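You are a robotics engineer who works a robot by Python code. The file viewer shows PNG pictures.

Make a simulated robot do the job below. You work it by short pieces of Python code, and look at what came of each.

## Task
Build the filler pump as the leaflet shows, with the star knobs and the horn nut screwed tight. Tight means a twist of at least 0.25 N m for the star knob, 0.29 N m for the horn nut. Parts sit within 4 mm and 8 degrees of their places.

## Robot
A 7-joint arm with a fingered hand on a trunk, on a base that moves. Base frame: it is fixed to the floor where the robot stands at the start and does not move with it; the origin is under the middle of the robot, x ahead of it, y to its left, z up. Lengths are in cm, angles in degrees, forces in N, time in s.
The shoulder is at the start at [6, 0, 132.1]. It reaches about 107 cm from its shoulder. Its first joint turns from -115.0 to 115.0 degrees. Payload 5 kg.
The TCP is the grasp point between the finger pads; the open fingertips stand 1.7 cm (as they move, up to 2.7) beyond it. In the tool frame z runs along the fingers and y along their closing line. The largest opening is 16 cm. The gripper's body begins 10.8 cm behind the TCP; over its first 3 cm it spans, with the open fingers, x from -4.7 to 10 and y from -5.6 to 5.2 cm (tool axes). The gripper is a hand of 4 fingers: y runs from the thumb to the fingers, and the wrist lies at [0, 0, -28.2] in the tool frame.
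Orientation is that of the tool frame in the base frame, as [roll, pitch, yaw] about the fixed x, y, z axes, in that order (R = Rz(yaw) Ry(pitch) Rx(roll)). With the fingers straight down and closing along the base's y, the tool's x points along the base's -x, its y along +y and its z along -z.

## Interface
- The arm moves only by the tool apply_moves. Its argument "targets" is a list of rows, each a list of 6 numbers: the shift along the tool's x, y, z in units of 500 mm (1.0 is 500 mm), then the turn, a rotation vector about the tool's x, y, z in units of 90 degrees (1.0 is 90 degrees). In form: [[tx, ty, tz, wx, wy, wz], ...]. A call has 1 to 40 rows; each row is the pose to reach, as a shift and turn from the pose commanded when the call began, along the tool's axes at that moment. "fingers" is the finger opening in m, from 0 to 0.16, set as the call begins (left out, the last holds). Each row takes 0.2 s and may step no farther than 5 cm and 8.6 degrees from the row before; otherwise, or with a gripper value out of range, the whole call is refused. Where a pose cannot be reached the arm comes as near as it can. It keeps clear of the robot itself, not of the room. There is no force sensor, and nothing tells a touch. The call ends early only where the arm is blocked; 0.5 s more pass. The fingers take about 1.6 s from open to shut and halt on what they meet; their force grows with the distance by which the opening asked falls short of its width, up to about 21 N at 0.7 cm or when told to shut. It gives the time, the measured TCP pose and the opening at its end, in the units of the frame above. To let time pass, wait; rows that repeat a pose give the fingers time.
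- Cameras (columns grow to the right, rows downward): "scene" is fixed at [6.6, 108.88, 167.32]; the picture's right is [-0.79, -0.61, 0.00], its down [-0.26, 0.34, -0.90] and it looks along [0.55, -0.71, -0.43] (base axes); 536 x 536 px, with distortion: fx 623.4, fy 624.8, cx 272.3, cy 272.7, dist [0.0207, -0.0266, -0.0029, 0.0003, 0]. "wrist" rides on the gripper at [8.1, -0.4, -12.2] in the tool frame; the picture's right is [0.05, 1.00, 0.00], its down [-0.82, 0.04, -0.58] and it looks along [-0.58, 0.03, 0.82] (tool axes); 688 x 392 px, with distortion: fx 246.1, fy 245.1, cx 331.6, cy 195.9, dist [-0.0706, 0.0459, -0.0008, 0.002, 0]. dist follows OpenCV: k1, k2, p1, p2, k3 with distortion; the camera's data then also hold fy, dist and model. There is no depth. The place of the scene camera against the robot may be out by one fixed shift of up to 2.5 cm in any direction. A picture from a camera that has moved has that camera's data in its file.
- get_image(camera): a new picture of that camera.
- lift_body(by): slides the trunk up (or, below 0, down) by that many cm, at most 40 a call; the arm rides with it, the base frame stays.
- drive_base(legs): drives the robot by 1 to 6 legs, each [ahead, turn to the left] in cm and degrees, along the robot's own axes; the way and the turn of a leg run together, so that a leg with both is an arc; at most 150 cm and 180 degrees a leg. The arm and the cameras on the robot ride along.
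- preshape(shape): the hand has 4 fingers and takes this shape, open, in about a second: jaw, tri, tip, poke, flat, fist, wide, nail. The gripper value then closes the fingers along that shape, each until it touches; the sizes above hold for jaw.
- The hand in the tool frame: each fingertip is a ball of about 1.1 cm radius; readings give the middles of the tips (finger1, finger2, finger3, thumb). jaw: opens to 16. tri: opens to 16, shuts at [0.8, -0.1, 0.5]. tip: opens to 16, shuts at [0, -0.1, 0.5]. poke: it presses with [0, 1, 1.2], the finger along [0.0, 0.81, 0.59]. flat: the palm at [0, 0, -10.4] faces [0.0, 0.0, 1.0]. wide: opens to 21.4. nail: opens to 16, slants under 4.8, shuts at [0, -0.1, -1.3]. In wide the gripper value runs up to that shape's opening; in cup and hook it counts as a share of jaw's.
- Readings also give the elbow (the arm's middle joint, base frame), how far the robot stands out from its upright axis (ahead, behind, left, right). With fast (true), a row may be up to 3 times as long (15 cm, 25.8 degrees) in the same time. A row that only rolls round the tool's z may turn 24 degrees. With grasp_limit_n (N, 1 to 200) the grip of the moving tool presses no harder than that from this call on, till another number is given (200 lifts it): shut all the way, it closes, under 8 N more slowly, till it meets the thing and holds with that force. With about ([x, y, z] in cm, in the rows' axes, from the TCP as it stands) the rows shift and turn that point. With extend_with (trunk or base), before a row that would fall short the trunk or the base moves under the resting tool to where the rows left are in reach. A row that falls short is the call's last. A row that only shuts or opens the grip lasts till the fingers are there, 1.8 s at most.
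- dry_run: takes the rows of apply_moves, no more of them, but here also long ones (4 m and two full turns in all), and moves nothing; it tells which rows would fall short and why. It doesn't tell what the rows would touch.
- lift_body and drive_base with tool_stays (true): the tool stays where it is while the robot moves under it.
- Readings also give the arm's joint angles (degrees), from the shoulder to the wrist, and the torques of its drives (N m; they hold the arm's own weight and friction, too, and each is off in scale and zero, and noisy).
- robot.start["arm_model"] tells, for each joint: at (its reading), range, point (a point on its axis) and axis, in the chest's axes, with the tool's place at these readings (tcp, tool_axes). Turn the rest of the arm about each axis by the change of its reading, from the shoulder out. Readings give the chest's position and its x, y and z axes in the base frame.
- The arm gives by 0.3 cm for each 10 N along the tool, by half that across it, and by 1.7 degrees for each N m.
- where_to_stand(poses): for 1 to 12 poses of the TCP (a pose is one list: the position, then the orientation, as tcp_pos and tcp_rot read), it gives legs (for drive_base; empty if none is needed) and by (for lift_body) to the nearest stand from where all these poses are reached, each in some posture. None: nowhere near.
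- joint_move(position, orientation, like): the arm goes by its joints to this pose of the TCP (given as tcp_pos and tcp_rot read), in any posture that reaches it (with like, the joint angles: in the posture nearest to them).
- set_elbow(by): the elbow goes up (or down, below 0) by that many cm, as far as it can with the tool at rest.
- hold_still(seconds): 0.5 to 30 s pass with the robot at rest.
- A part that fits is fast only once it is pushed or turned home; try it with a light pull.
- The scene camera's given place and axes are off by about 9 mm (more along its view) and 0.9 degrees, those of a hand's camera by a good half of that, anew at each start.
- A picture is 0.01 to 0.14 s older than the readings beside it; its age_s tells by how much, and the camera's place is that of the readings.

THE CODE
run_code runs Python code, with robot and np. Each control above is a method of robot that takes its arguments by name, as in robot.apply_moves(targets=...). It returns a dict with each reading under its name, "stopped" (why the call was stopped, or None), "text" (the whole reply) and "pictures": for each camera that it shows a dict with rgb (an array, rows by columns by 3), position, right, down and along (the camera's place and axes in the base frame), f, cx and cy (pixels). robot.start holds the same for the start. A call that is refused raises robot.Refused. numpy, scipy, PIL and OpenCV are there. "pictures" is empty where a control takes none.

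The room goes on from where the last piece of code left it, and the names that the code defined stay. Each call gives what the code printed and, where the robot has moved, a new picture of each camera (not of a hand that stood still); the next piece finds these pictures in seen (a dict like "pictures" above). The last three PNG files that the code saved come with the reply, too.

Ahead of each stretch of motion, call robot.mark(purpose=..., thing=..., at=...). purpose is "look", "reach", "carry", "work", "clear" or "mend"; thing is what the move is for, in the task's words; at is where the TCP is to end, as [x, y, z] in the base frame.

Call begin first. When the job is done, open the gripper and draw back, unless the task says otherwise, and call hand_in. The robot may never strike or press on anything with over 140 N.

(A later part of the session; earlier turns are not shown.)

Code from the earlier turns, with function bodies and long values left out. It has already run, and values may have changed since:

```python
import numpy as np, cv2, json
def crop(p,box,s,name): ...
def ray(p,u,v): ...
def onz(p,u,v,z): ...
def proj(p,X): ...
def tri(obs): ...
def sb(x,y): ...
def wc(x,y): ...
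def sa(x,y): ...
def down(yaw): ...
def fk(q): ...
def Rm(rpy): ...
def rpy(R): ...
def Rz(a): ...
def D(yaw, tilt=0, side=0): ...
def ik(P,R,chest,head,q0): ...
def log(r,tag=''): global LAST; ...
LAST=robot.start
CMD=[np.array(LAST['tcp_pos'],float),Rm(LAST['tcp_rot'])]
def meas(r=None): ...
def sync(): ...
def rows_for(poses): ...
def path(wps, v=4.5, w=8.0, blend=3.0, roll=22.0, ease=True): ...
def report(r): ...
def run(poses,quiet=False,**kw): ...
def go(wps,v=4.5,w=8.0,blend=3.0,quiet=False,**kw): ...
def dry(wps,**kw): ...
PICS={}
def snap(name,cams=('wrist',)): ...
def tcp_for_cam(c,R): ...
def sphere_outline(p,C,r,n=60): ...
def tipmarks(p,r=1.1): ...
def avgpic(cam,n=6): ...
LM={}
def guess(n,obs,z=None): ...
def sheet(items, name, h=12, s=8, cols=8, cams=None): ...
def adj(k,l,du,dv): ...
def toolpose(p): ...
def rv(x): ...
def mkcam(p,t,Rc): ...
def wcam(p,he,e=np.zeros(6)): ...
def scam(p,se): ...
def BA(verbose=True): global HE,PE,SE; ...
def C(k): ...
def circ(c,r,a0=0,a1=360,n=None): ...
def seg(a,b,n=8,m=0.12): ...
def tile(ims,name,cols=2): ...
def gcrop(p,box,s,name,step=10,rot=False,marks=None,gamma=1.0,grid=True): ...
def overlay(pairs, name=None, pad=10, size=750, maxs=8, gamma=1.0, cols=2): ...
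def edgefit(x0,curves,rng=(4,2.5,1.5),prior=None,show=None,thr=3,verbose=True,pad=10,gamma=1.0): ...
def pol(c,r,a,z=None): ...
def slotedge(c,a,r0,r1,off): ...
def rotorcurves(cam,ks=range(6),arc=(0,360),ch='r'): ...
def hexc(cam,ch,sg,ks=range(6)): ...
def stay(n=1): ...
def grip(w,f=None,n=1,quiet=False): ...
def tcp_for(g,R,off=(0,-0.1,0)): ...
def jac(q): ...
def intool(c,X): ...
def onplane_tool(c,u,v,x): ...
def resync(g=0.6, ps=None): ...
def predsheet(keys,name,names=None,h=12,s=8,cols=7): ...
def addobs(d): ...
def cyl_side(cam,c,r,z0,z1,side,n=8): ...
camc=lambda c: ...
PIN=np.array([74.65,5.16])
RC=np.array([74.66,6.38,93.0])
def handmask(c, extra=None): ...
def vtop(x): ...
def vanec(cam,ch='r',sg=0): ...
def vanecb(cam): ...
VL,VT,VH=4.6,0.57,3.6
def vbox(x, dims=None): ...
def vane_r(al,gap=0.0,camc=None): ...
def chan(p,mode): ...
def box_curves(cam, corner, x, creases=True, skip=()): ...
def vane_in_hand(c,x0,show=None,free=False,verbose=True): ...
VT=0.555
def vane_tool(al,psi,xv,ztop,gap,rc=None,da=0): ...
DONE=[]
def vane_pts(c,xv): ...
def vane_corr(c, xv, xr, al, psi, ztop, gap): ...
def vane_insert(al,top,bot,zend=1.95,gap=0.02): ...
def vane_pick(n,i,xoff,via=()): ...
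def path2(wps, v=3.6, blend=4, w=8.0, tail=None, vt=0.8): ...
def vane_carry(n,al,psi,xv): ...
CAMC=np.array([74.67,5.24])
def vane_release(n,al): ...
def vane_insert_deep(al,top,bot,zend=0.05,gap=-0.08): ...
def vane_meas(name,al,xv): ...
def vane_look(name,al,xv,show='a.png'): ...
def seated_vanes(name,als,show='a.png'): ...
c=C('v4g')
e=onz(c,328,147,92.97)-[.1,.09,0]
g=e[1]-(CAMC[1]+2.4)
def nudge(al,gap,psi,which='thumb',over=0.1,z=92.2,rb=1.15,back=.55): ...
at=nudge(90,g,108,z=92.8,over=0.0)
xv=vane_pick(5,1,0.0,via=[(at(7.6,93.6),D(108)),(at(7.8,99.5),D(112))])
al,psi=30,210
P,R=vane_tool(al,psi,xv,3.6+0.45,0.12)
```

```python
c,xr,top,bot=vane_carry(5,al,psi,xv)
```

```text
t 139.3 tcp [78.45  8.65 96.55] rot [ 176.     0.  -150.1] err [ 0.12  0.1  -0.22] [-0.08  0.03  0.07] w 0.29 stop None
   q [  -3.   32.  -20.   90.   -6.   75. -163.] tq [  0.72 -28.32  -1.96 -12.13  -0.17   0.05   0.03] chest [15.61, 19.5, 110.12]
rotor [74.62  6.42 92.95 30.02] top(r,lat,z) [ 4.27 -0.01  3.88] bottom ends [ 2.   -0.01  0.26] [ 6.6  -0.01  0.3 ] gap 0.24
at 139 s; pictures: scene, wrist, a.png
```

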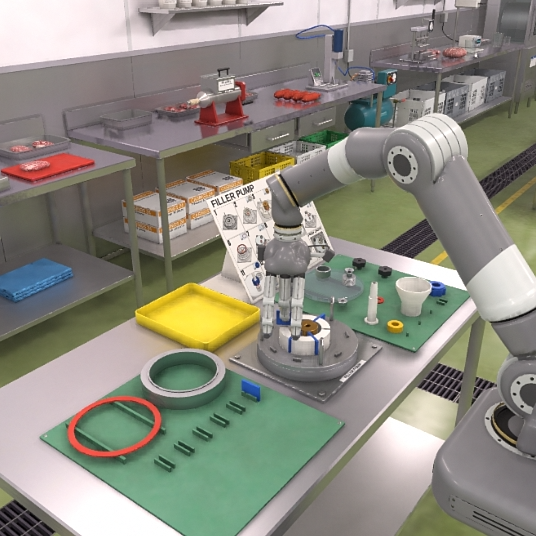

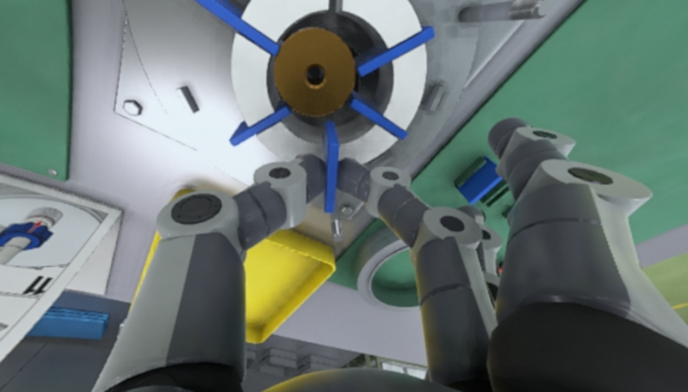

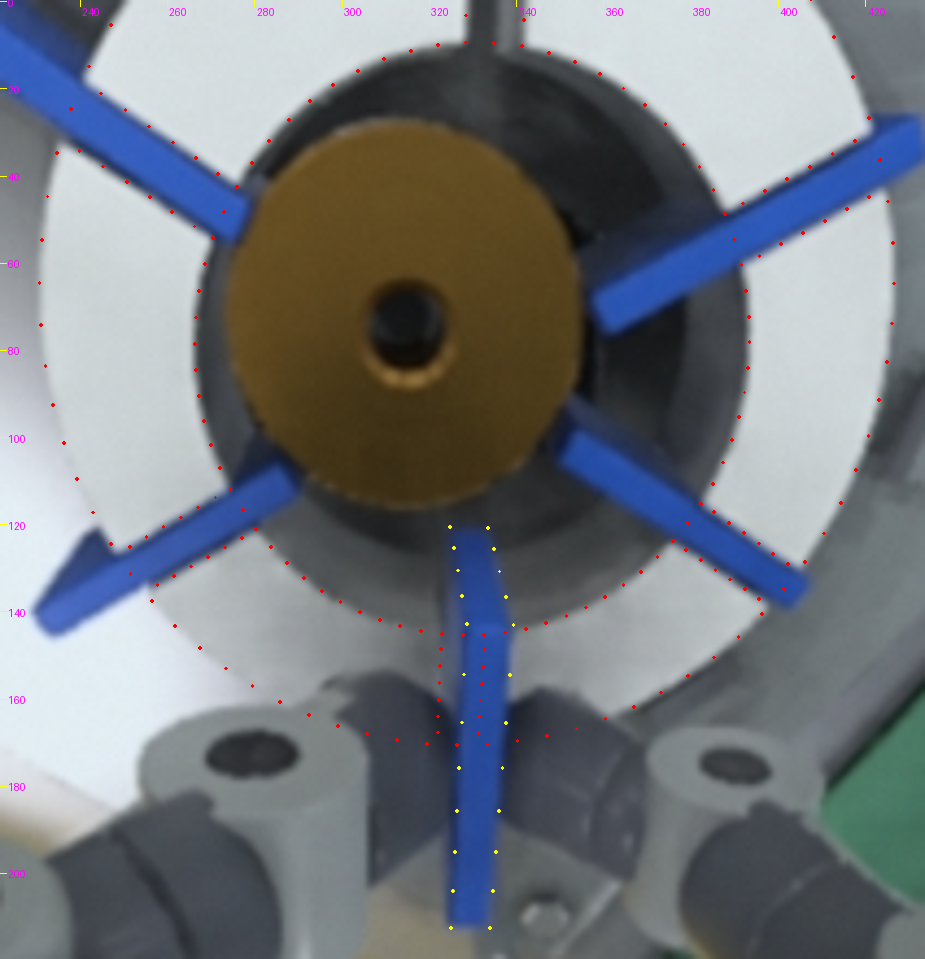

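```python
vane_insert(al,top,bot,zend=2.15,gap=0.04)
c,xr,top,bot=vane_look('v5f',al,xv,show='c.png')
t,Rt=c['tool']
assert top[2]<2.45 and abs(top[1])<0.25
vane_release(5,al)
```

```text
t 140.6 tcp [78.22  8.39 95.02] rot [ 176.1    0.1 -150.2] err [ 0.07 -0.07 -0.02] [-0.11 -0.11 -0.03] w 0.29 stop None
   q [  -2.   33.  -20.   91.   -5.   72. -163.] tq [  0.19 -26.03  -2.18 -11.35  -0.43  -0.06   0.03] chest [15.59, 19.51, 110.13]
rotor [74.66  6.3  93.03 29.99] top(r,lat,z) [ 4.01 -0.04  2.26] bottom ends [ 1.75 -0.05 -1.36] [ 6.35 -0.05 -1.31] gap -0.02
   tips [[3.02, 12.38, -1.54], [0.07, 2.14, 0.54], [-2.99, 12.36, -1.47], [-0.01, -2.66, 0.39]]
t 143.2 tcp [ 78.26   8.33 100.6 ] rot [ 176.     0.1 -150.3] err [ 0.11 -0.13  0.06] [-0.03 -0.06 -0.13] w 2.11 stop None
   q [  -2.   30.  -20.   88.   -9.   80. -164.] tq [  0.81 -27.61  -1.82 -13.    -0.33   0.22  -0.05] chest [15.62, 19.5, 110.12]
rotor [74.63  6.28 93.02 29.94]
 slot 150 gap 0.07 outer r from pin 7.12
 slot 330 gap 0.03 outer r from pin 7.03
 slot 270 gap -0.04 outer r from pin 6.89
 slot 90 gap 0.31 outer r from pin 7.4
 slot 30 gap 0.21 outer r from pin 7.28
at 143 s; pictures: scene, wrist, c.png, a.png, b.png
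```

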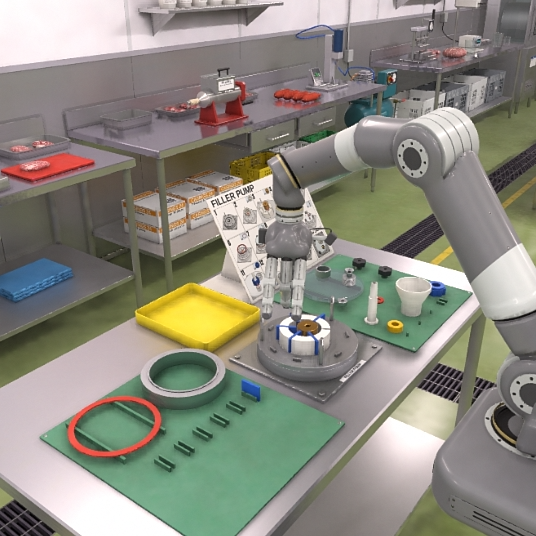

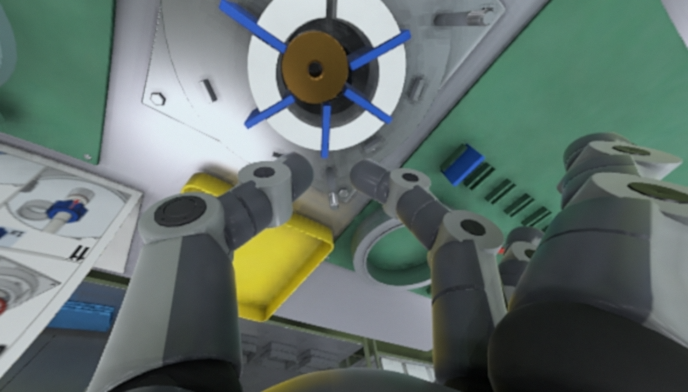

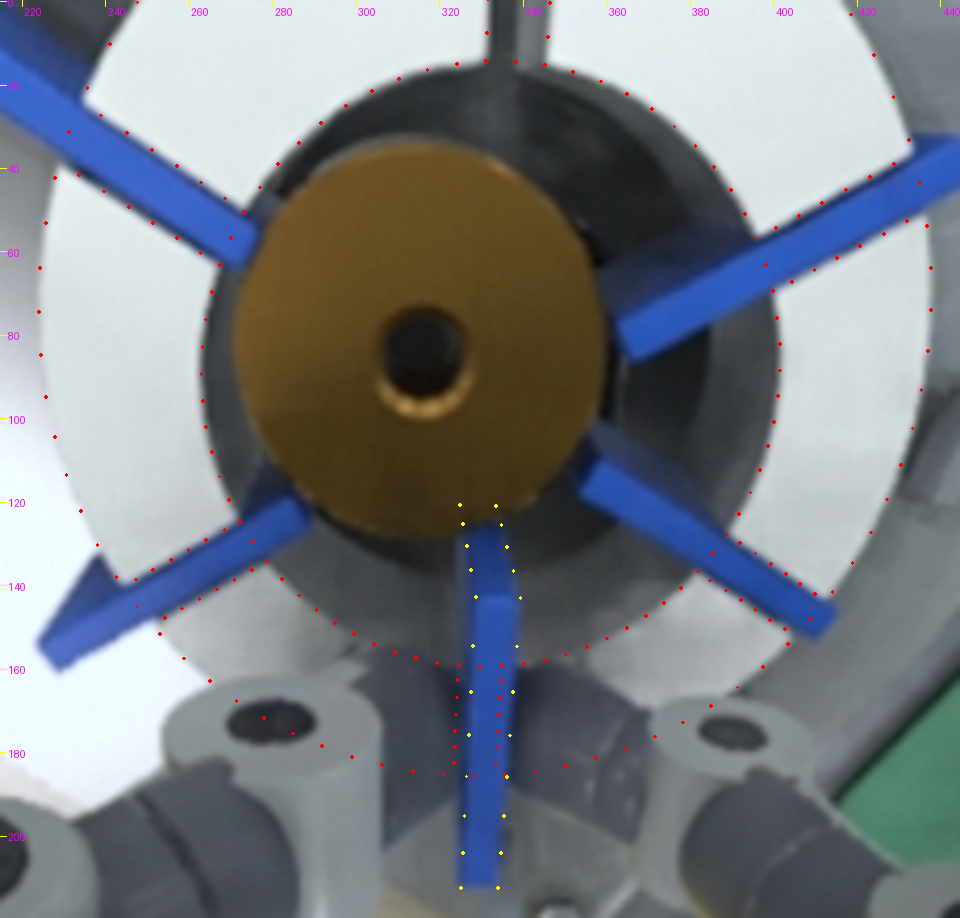

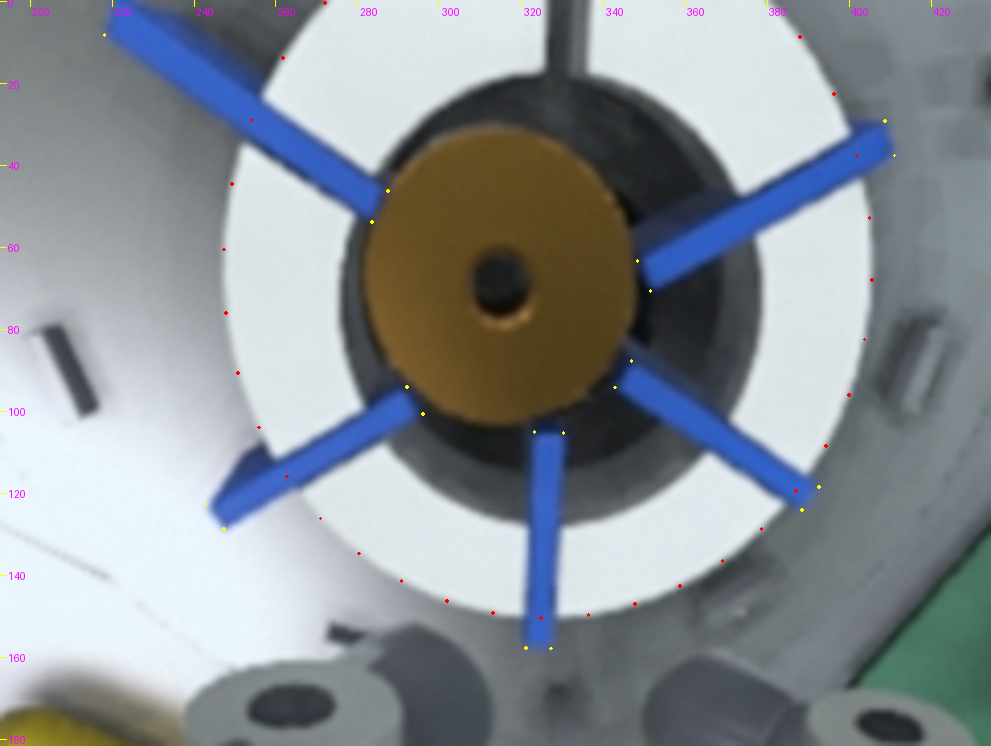

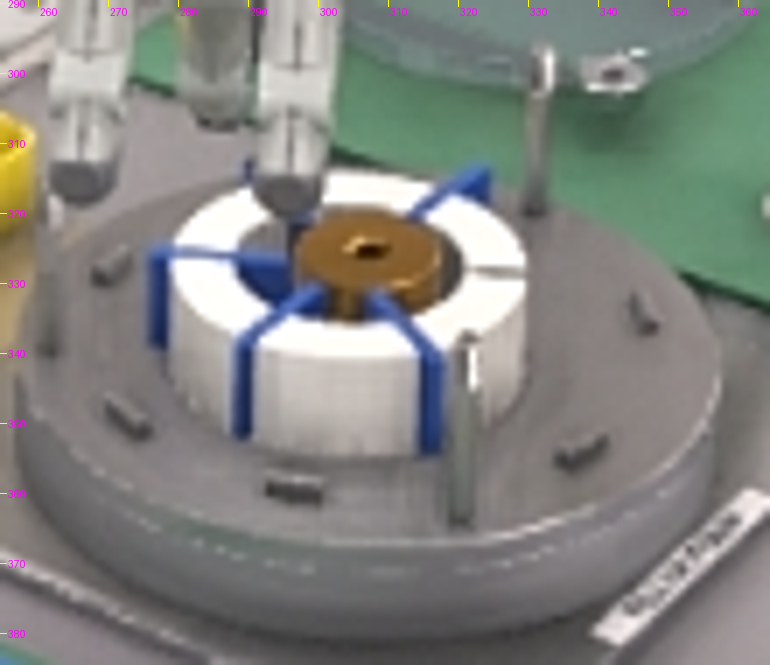

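```python
ks=['v5c','v4c','v1c','n4','v2g','r1','v1g']
cams=[handmask(C(k)) for k in ks]
for c_ in cams[:3]: c_['mask'][100:228,318:342]=True
xring=edgefit([89.22,31.21,89.1,7.05],[(c_,lambda x:circ(x[:3],x[3]),'r',1) for c_ in cams+[C('v5g_s')]],rng=(3,1.5))
for c_,k in zip(cams,ks): edgefit(xring,[(c_,lambda x:circ(x[:3],x[3]),'r',1)],prior=[.1,.1,.001,1],rng=(3,1.5))
gcrop(PICS['v5c'],(235,185,420,310),7,'a.png',10,gamma=.8)
gcrop(PICS['v2g'],(480,0,688,170),6,'b.png',10,gamma=.7)
gcrop(PICS['n4'],(490,0,688,130),6,'c.png',10,gamma=.7);
```

```text
fit [89.166, 31.207, 89.111, 7.164] n [53, 42, 17, 16, 28, 21, 43, 72] med 0.17
fit [89.135, 31.211, 89.111, 7.18] n [53] med 0.08
fit [89.171, 31.212, 89.111, 7.145] n [42] med 0.05
fit [89.115, 31.24, 89.111, 7.137] n [17] med 0.06
fit [89.132, 31.163, 89.111, 7.138] n [16] med 0.1
fit [89.122, 31.234, 89.111, 7.164] n [28] med 0.09
fit [89.2, 31.215, 89.111, 7.161] n [21] med 0.01
fit [89.199, 31.241, 89.111, 7.188] n [42] med 0.12
at 143 s; pictures: a.png, b.png, c.png
```

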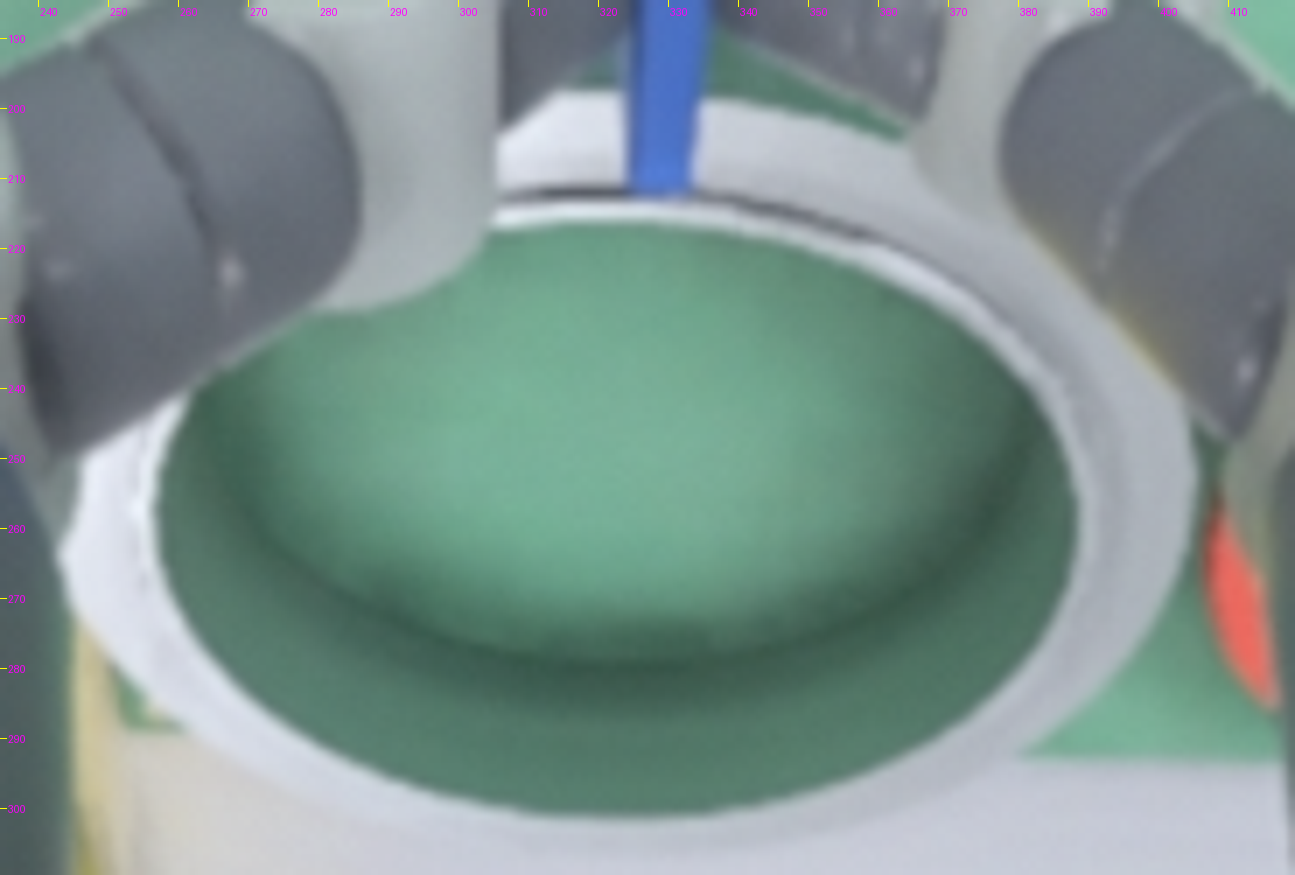

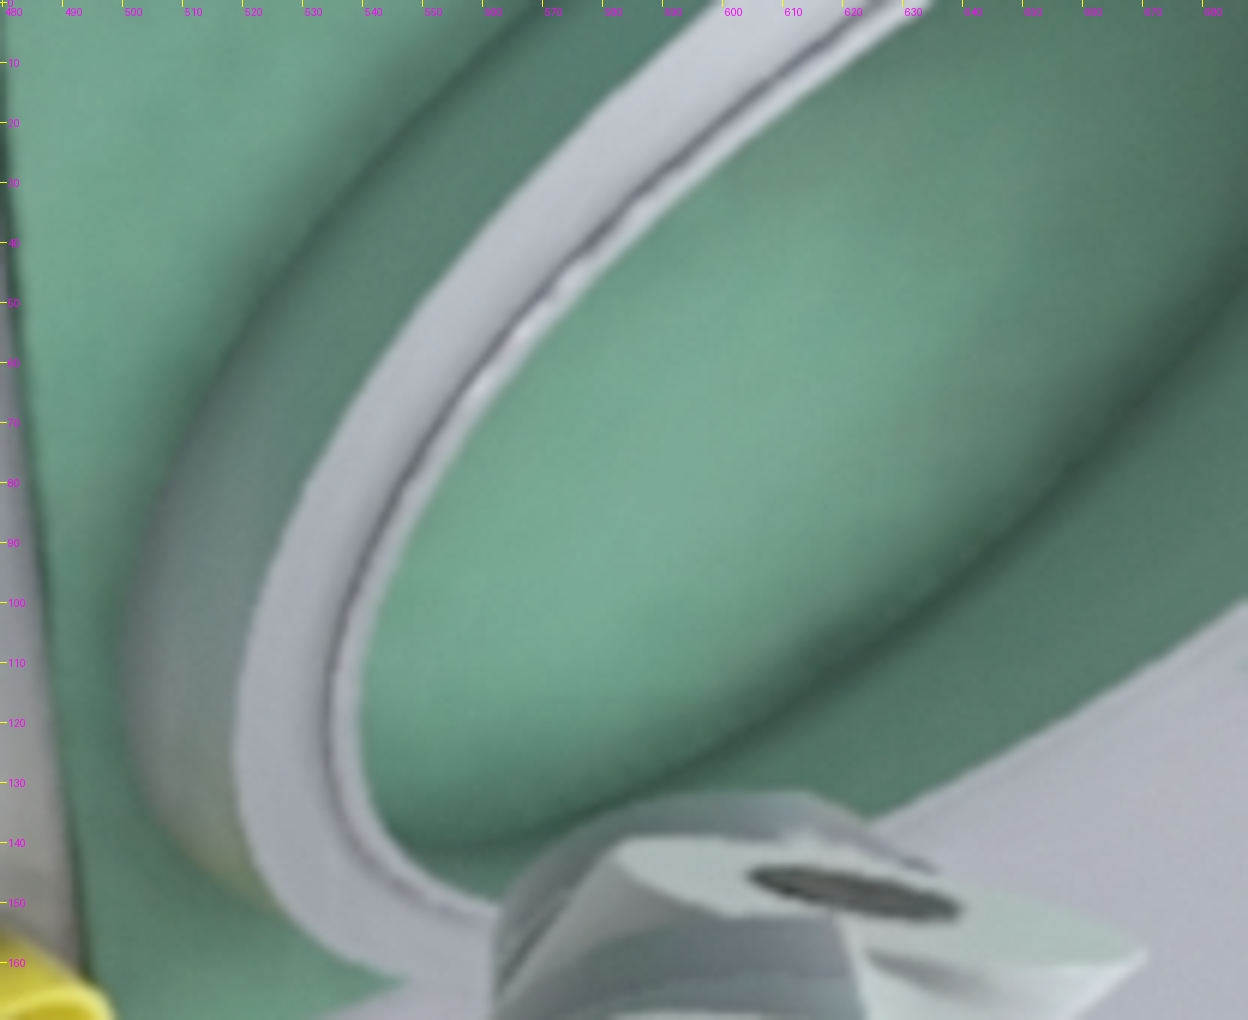

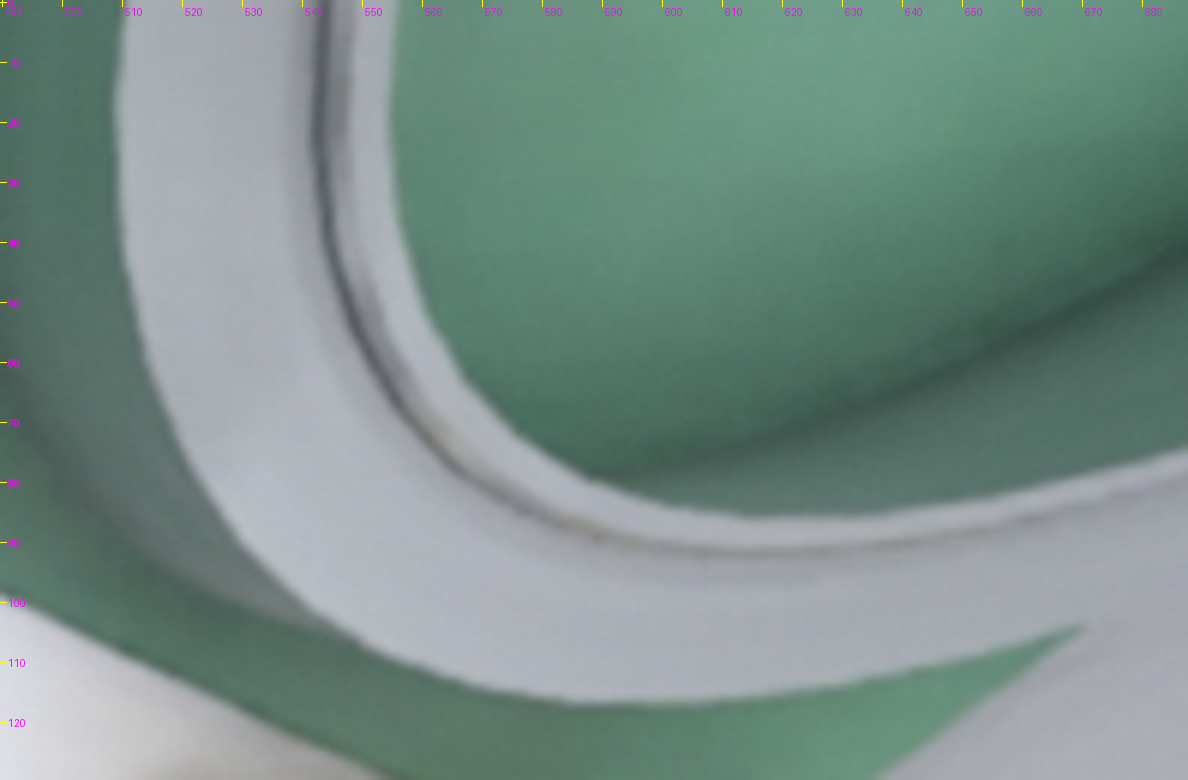

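```python
c=C('v5g')
for nm,(u,v) in dict(a=(210,90),b=(416.5,90),c=(372,145),d=(277,153.5)).items():
    X=onz(c,u,v,89.6)-[-.03,-.1,0];print(nm,np.linalg.norm(X[:2]-PIN).round(2),np.degrees(np.arctan2(*(X[:2]-PIN)[::-1])).round(0))
def nudge(al,gap,psi,which='thumb',over=0.1,z=92.2,rb=1.15,back=.55,yt=None,pre=(),**kw):
    R=D(psi);tp=np.array(LAST['fingertips'][3 if which=='thumb' else 1]);tp=np.array([0,np.clip(tp[1],-2.35,2.2) if yt is None else yt,0])
    r_end=vane_r(al)+VL/2
    at=lambda r,zz:pol(RC,r,al,zz)-R@tp
    r0=r_end+gap+rb+back
    robot.mark(purpose="mend",thing="vane (push it against the cam)",at=at(r_end+rb-over,z).tolist())
    ps=path2(list(pre)+[(at(r0,99.0),R),(at(r0,97.5),R),(at(r0,z),R)],v=2.2,blend=1.5,vt=.9)
    n=max(3,int((r0-r_end-rb)/.35));ps+=[(at(r0+(r_end+rb-over-r0)*k/n,z),R) for k in range(1,n+1)]
    run(ps,**kw)
    return at
at=nudge(30,0.21,210,'finger',over=0.1,z=91.95,rb=1.08,back=0.22)
snap('n5',('wrist','scene'));seated_vanes('n5',DONE);gcrop(PICS['n5_s'],(235,290,365,385),7,'b.png',10);print(LAST['fingertips'])
```

```text
a 9.24 -45.0
b 9.63 109.0
c 9.56 70.0
d 9.17 7.0
t 146.5 tcp [82.16  8.18 92.02] rot [-179.8    0.3 -149.8] err [ 0.1  -0.    0.07] [-0.02 -0.36  0.2 ] w 2.19 stop None
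   q [  -3.   38.  -19.   86.   -4.   67. -159.] tq [  0.96 -27.4   -2.52  -9.99  -0.49   0.29   0.03] chest [15.58, 19.52, 110.13]
rotor [74.63  6.33 93.07 29.97]
 slot 150 gap 0.11 outer r from pin 7.16
 slot 330 gap 0.08 outer r from pin 7.08
 slot 270 gap 0.05 outer r from pin 6.98
 slot 90 gap -0.02 outer r from pin 7.07
 slot 30 gap -0.03 outer r from pin 7.04
[[3.02, 12.38, -1.54], [0.07, 2.14, 0.54], [-3.05, 12.45, -1.48], [-0.07, -2.28, 0.38]]
at 146 s; pictures: scene, wrist, a.png, b.png
```

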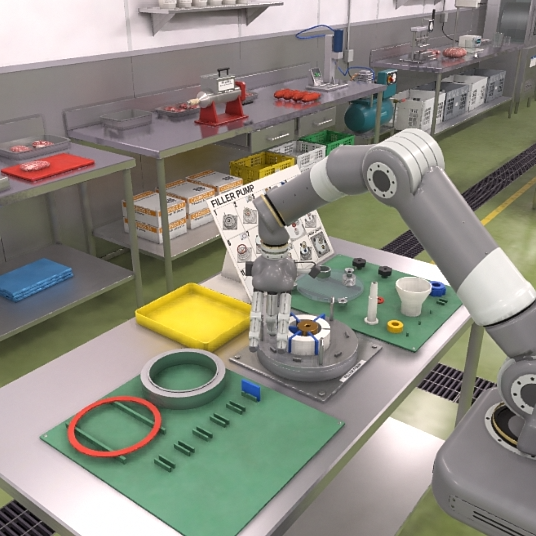

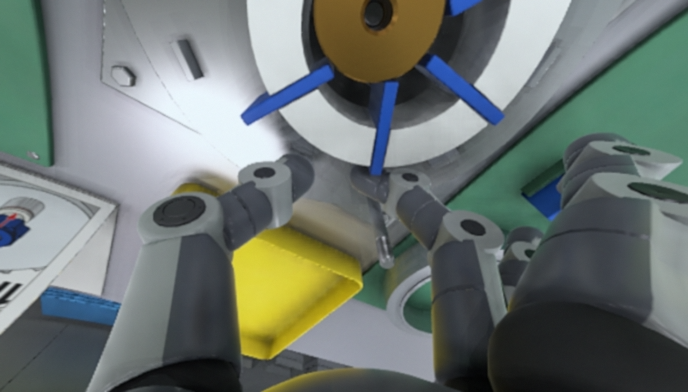

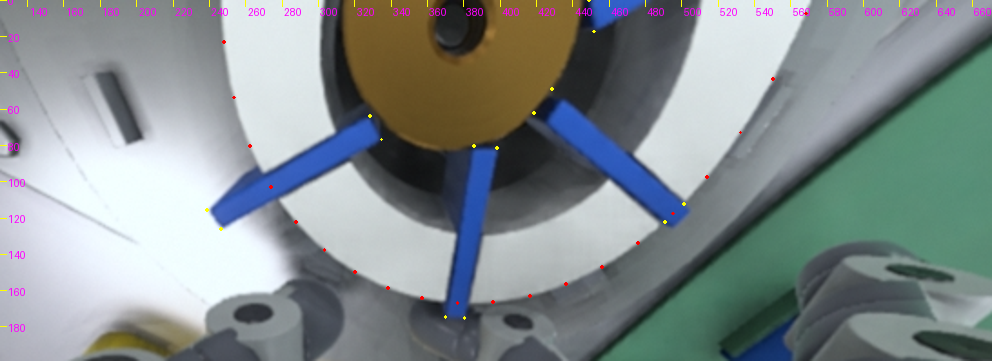

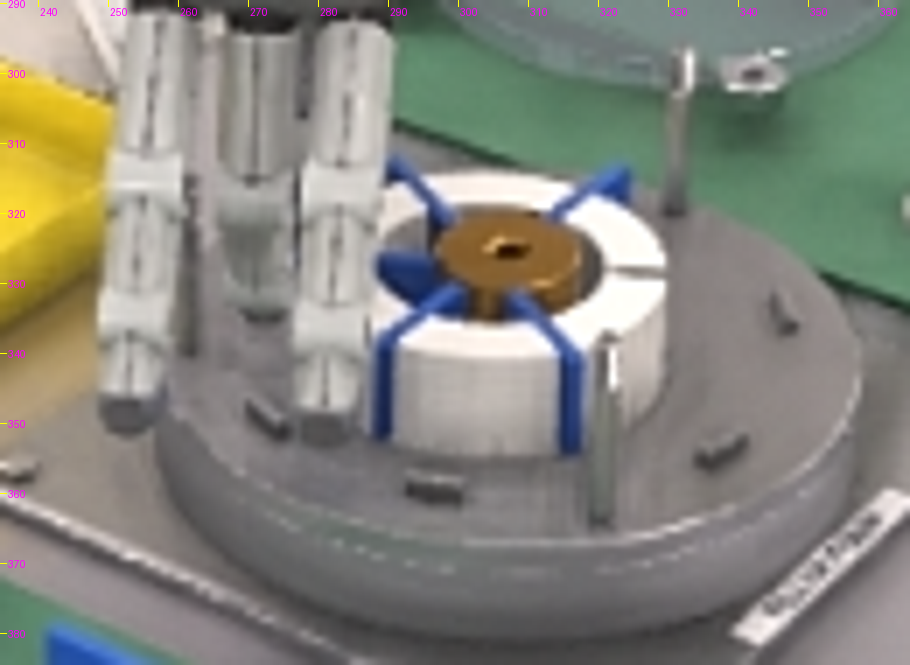

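```python
robot.mark(purpose="clear",thing="vane 5 of 6",at=at(7.7,99).tolist())
run(path([(at(7.65,92.6),D(210)),(at(7.7,98.8),D(210))],v=1.8,blend=1),quiet=True)
xv=vane_pick(6,0,0.0)
al,psi=210,210
P,R=vane_tool(al,psi,xv,3.6+0.45,0.12)
dry([([P[0],P[1]+1.5,101.5],R),(P,R),(P-[0,0,2.2],R)])
q,e=ik(P,R,np.array(LAST['chest position']),-.55,np.array(LAST['joint angles'])+[0,0,0,0,0,0,-50]);print(q)
```

```text
t 149.8 tcp [74.88 26.17 91.91] rot [-179.9    0.   179.9] err [ 0.15 -0.08 -0.09] [-0.1  0.  -0.1] w 2.05 stop None
   q [ -27.   29.  -24.  103.   -1.   59. -110.] tq [  1.01 -26.22  -2.28 -11.1   -0.2   -0.09  -0.05] chest [15.7, 19.65, 110.04]
vane in tool [0.24 0.07 2.81] ang 0.7
   tips [[3.08, 11.27, -0.44], [-0.08, 1.17, 0.68], [-2.93, 11.12, -0.31], [0.01, -1.35, 0.37]]
t 154.0 tcp [74.55 26.41 94.41] rot [179.9   0.3 179.9] err [ 0.06  0.03 -0.13] [ 0.1 -0.3 -0.1] w 0.32 stop None
   q [ -28.   27.  -25.  103.   -3.   62. -110.] tq [  0.89 -24.57  -2.43 -11.98  -0.38   0.06  -0.04] chest [15.56, 19.64, 109.99]
fit [-0.142, 0.079, 0.005, 4.804, 0.274, -0.118, 4.6, 0.548, 3.6] n [16, 10, 16, 3, 2, 3, 6, 7] med 0.1
8 every row is in reach
fingertips at the last pose, as now bent (base frame): [[62.7, 10.3, 95.1], [69.5, 4.6, 94.2], [67.9, 13.2, 95.1], [70.7, 2.5, 94.2]]
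[  19.77   21.85    0.    103.16  -14.35   68.34 -161.39]
at 154 s; pictures: scene, wrist, b.png
```

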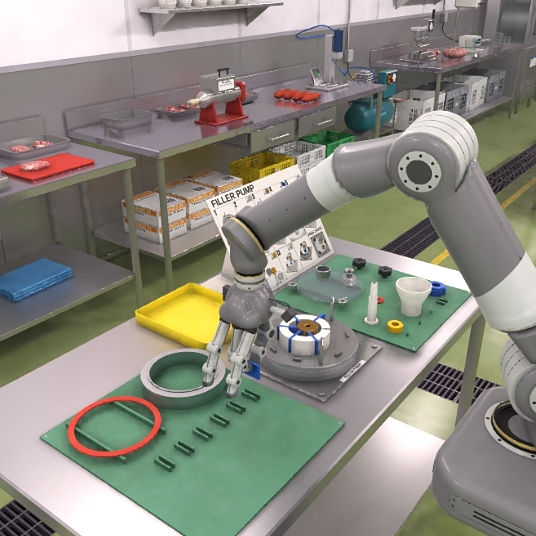

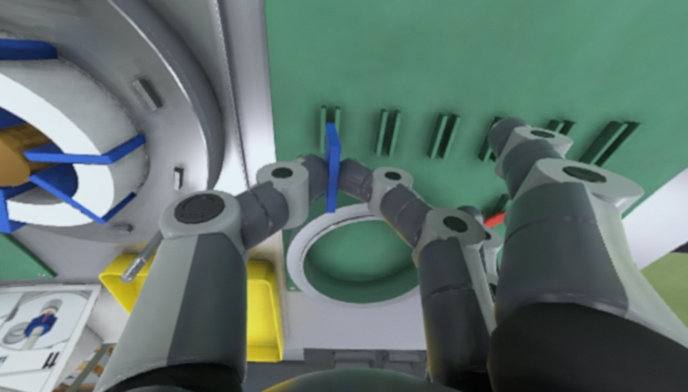

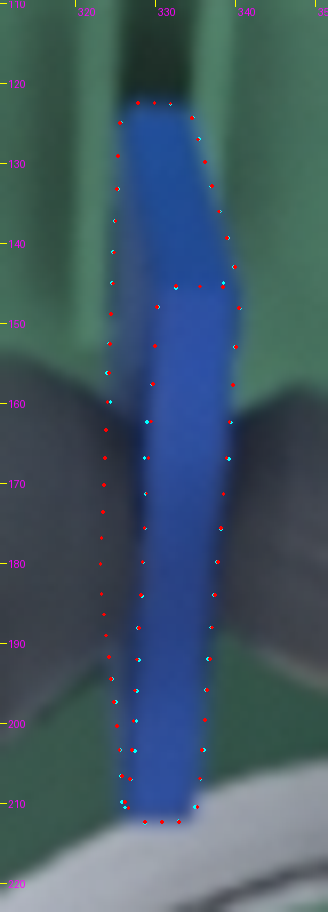

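```python
xv[4]=-0.4
c,xr,top,bot=vane_carry(6,al,psi,xv)
t,Rt=c['tool'];print([ (Rt.T@(LM[k]-t)).round(1) for k in('st1','st2')],LAST['fingertips'])
```

```text
t 157.3 tcp [70.17  3.54 97.02] rot [ 175.2    0.4 -150.1] err [ 0.16 -0.06 -0.03] [ 0.1  -0.18  0.03] w 0.32 stop None
   q [   1.   24.  -23.  103.   -5.   70. -170.] tq [  0.9  -24.3   -1.58 -11.72  -0.16   0.09  -0.04] chest [15.59, 19.59, 110.21]
rotor [74.62  6.29 93.12 29.94] top(r,lat,z) [5.12 0.11 3.84] bottom ends [7.37 0.11 0.21] [2.77 0.11 0.28] gap -0.03
[array([ 0.5, -9.9,  0.1]), array([-1.1,  9. ,  1.8])] [[3.03, 9.52, 0.58], [-0.08, 1.17, 0.68], [-3.01, 9.32, 0.46], [0.01, -1.35, 0.37]]
at 157 s; pictures: scene, wrist, a.png
```

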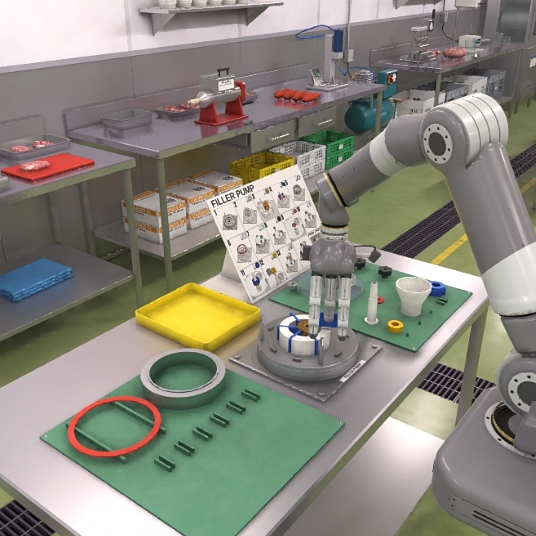

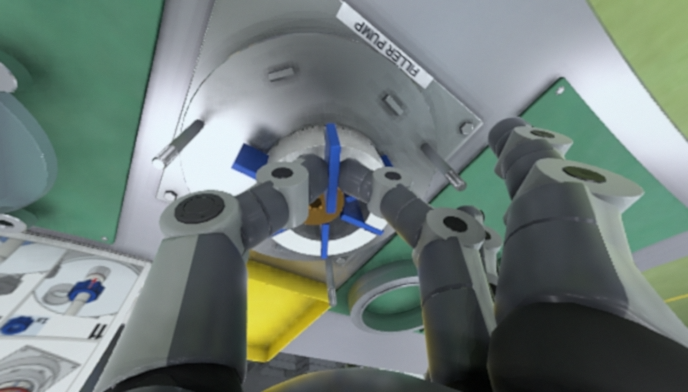

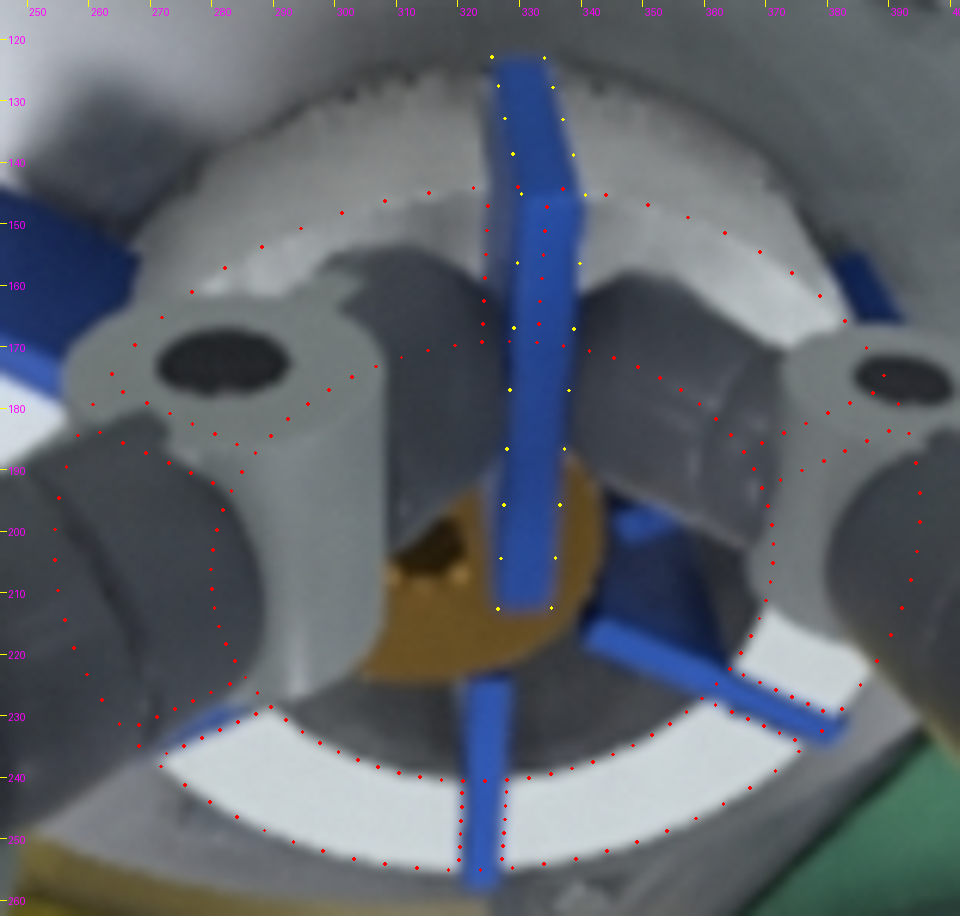

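```python
u=pol([0,0,0],1,al);n=pol([0,0,0],1,al+90);p0=CMD[0].copy();R=CMD[1];lat=-0.11*n
robot.mark(purpose="carry",thing="vane 6 of 6",at=(p0+[0,0,-1.85]).tolist())
run([(p0+lat+.15*u,R),(p0+lat+.15*u+[0,0,-.15],R),(p0+lat+.15*u+[0,0,-.55],R),(p0+lat+.15*u+[0,0,-1.1],R),(p0+lat+.1*u+[0,0,-1.55],R),(p0+lat+.07*u+[0,0,-1.9],R)])
c,xr,top,bot=vane_look('v6f',al,xv)
```

```text
t 158.7 tcp [70.02  3.51 95.12] rot [ 175.3    0.4 -150.2] err [ 0.13 -0.15 -0.03] [ 0.01 -0.23 -0.07] w 0.29 stop None
   q [   2.   25.  -22.  104.   -4.   67. -169.] tq [ -0.25 -24.33  -1.51 -11.2   -0.24   0.15   0.03] chest [15.57, 19.59, 110.22]
rotor [74.64  6.31 93.11 29.9 ] top(r,lat,z) [ 5.31 -0.01  1.96] bottom ends [ 7.56 -0.01 -1.68] [ 2.96 -0.01 -1.61] gap 0.16
at 159 s; pictures: scene, wrist, a.png
```

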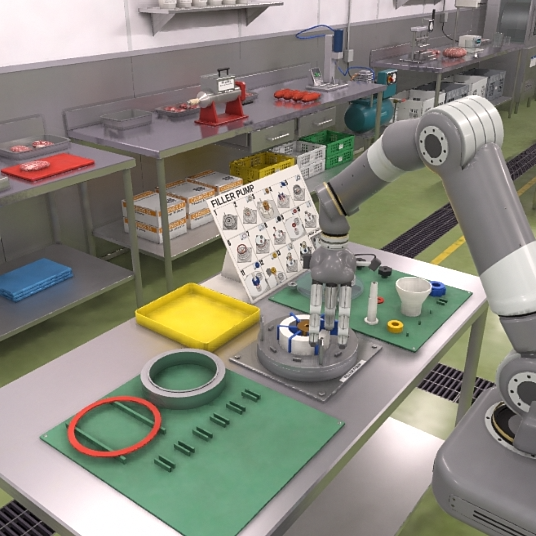

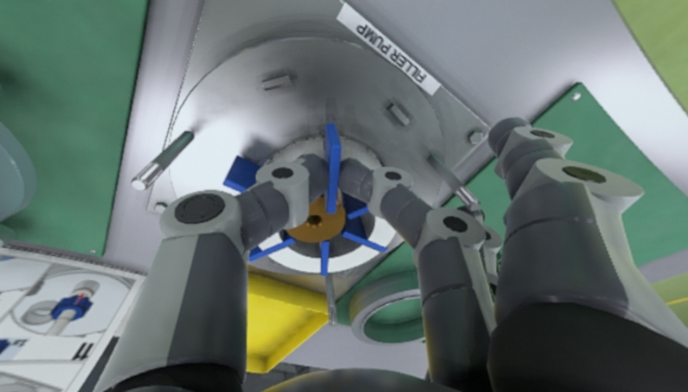

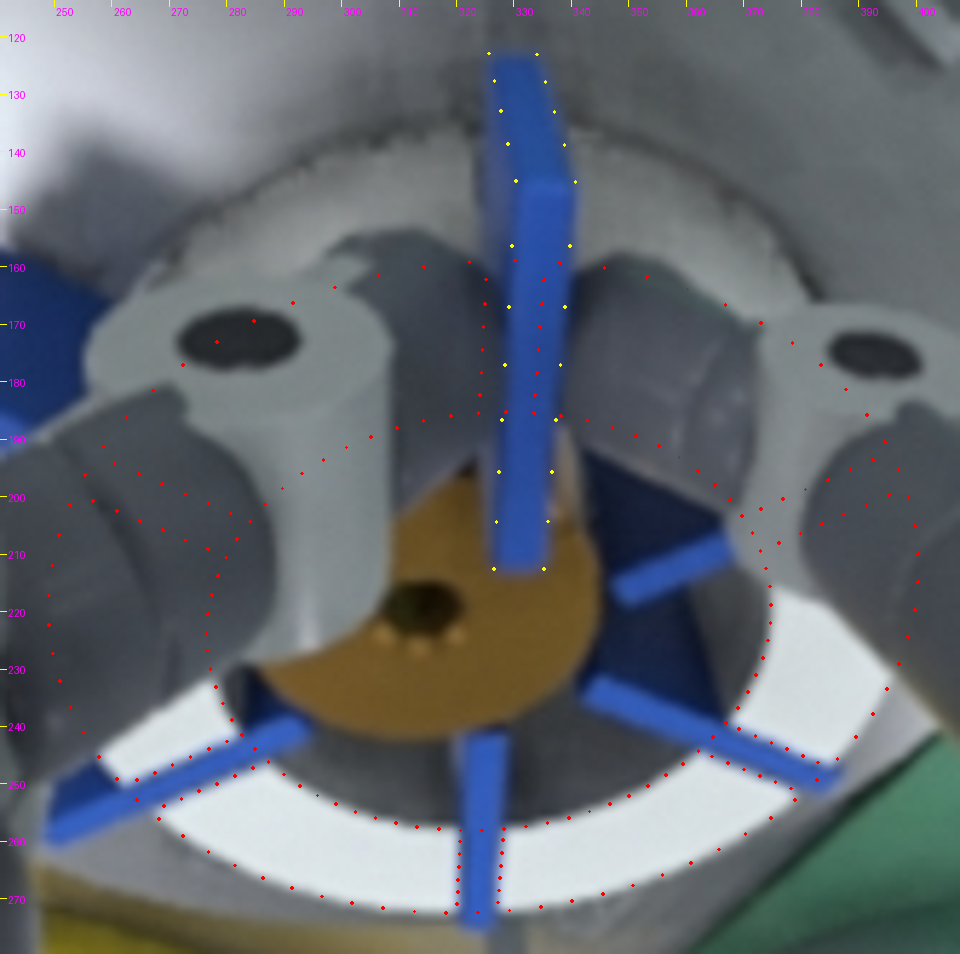

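```python
run([(CMD[0]-0.11*u,CMD[1])],quiet=True)
vane_release(6,al)
```

```text
tips [[2.97, 12.02, -1.08], [-0.03, 2.14, 0.65], [-2.97, 12.34, -1.42], [-0.03, -2.67, 0.28]]
t 161.7 tcp [ 70.09   3.69 100.57] rot [ 175.3    0.6 -150.2] err [ 0.1  -0.03 -0.08] [ 0.11 -0.4  -0.07] w 2.1 stop None
   q [   1.   21.  -22.  101.   -9.   75. -170.] tq [  0.83 -23.38  -1.35 -12.6   -0.2    0.26  -0.02] chest [15.59, 19.59, 110.21]
rotor [74.68  6.32 93.03 29.87]
 slot 150 gap 0.07 outer r from pin 7.12
 slot 330 gap 0.05 outer r from pin 7.05
 slot 270 gap -0.07 outer r from pin 6.85
 slot 90 gap 0.22 outer r from pin 7.31
 slot 30 gap -0.06 outer r from pin 7.01
 slot 210 gap 0.03 outer r from pin 7.0
at 162 s; pictures: scene, wrist, a.png, b.png
```

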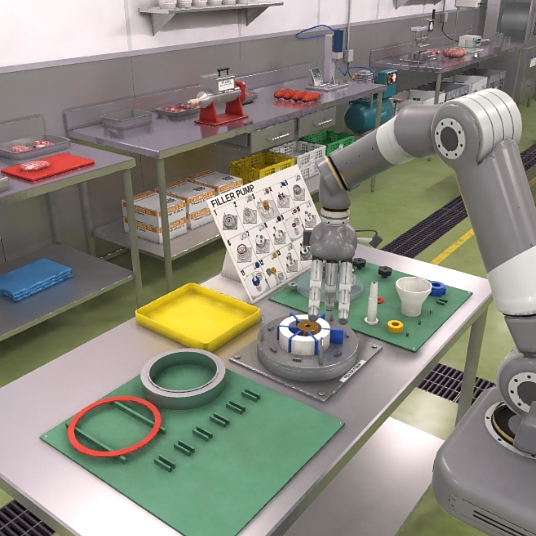

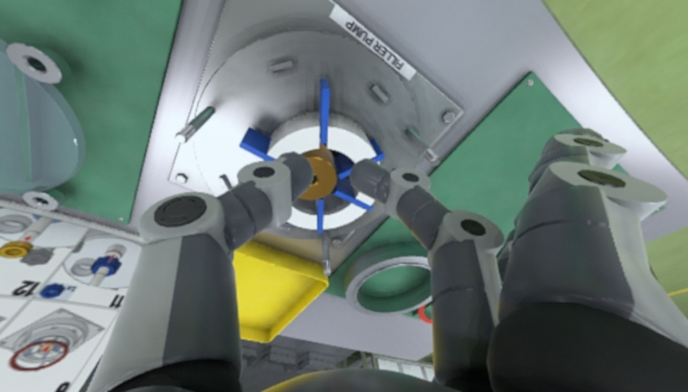

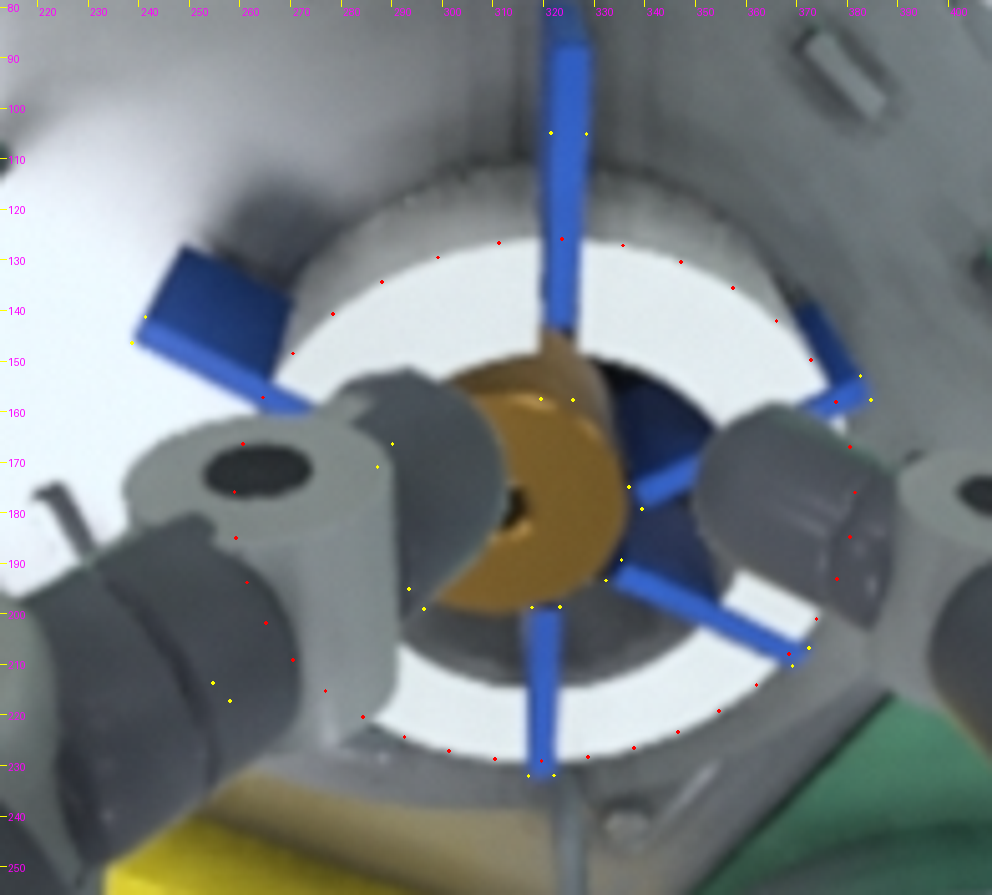

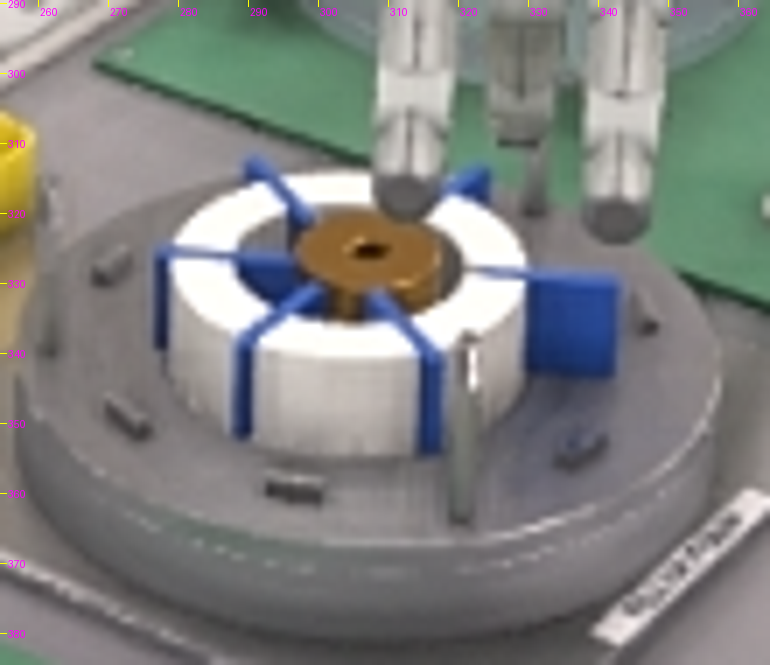

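```python
c=C('v6g');e=onz(c,324.8,87.5,92.97)-[.02,-.06,0];g=np.linalg.norm(e[:2]-RC[:2])-(vane_r(210)+VL/2);print('gap',g)
at=nudge(210,g,196,'thumb',over=0.1,z=92.1,rb=1.15)
snap('n6',('wrist','scene'));seated_vanes('n6',DONE);gcrop(PICS['n6_s'],(235,290,365,385),7,'b.png',10);
```

```text
gap 1.3207060630109568
t 165.3 tcp [66.78  4.25 91.93] rot [ 179.9    0.  -163.8] err [ 0.13 -0.14 -0.17] [0.1  0.03 0.2 ] w 2.11 stop None
   q [  -1.   22.  -23.  115.   -3.   53. -149.] tq [ -0.64 -22.45  -0.43 -11.94   0.08  -0.21  -0.02] chest [15.57, 19.57, 110.22]
rotor [74.69  6.28 93.06 29.86]
 slot 150 gap 0.06 outer r from pin 7.11
 slot 330 gap -0.06 outer r from pin 6.94
 slot 270 gap -0.04 outer r from pin 6.89
 slot 90 gap 0.29 outer r from pin 7.38
 slot 30 gap -0.09 outer r from pin 6.99
 slot 210 gap -0.04 outer r from pin 6.91
at 165 s; pictures: scene, wrist, a.png, b.png
```

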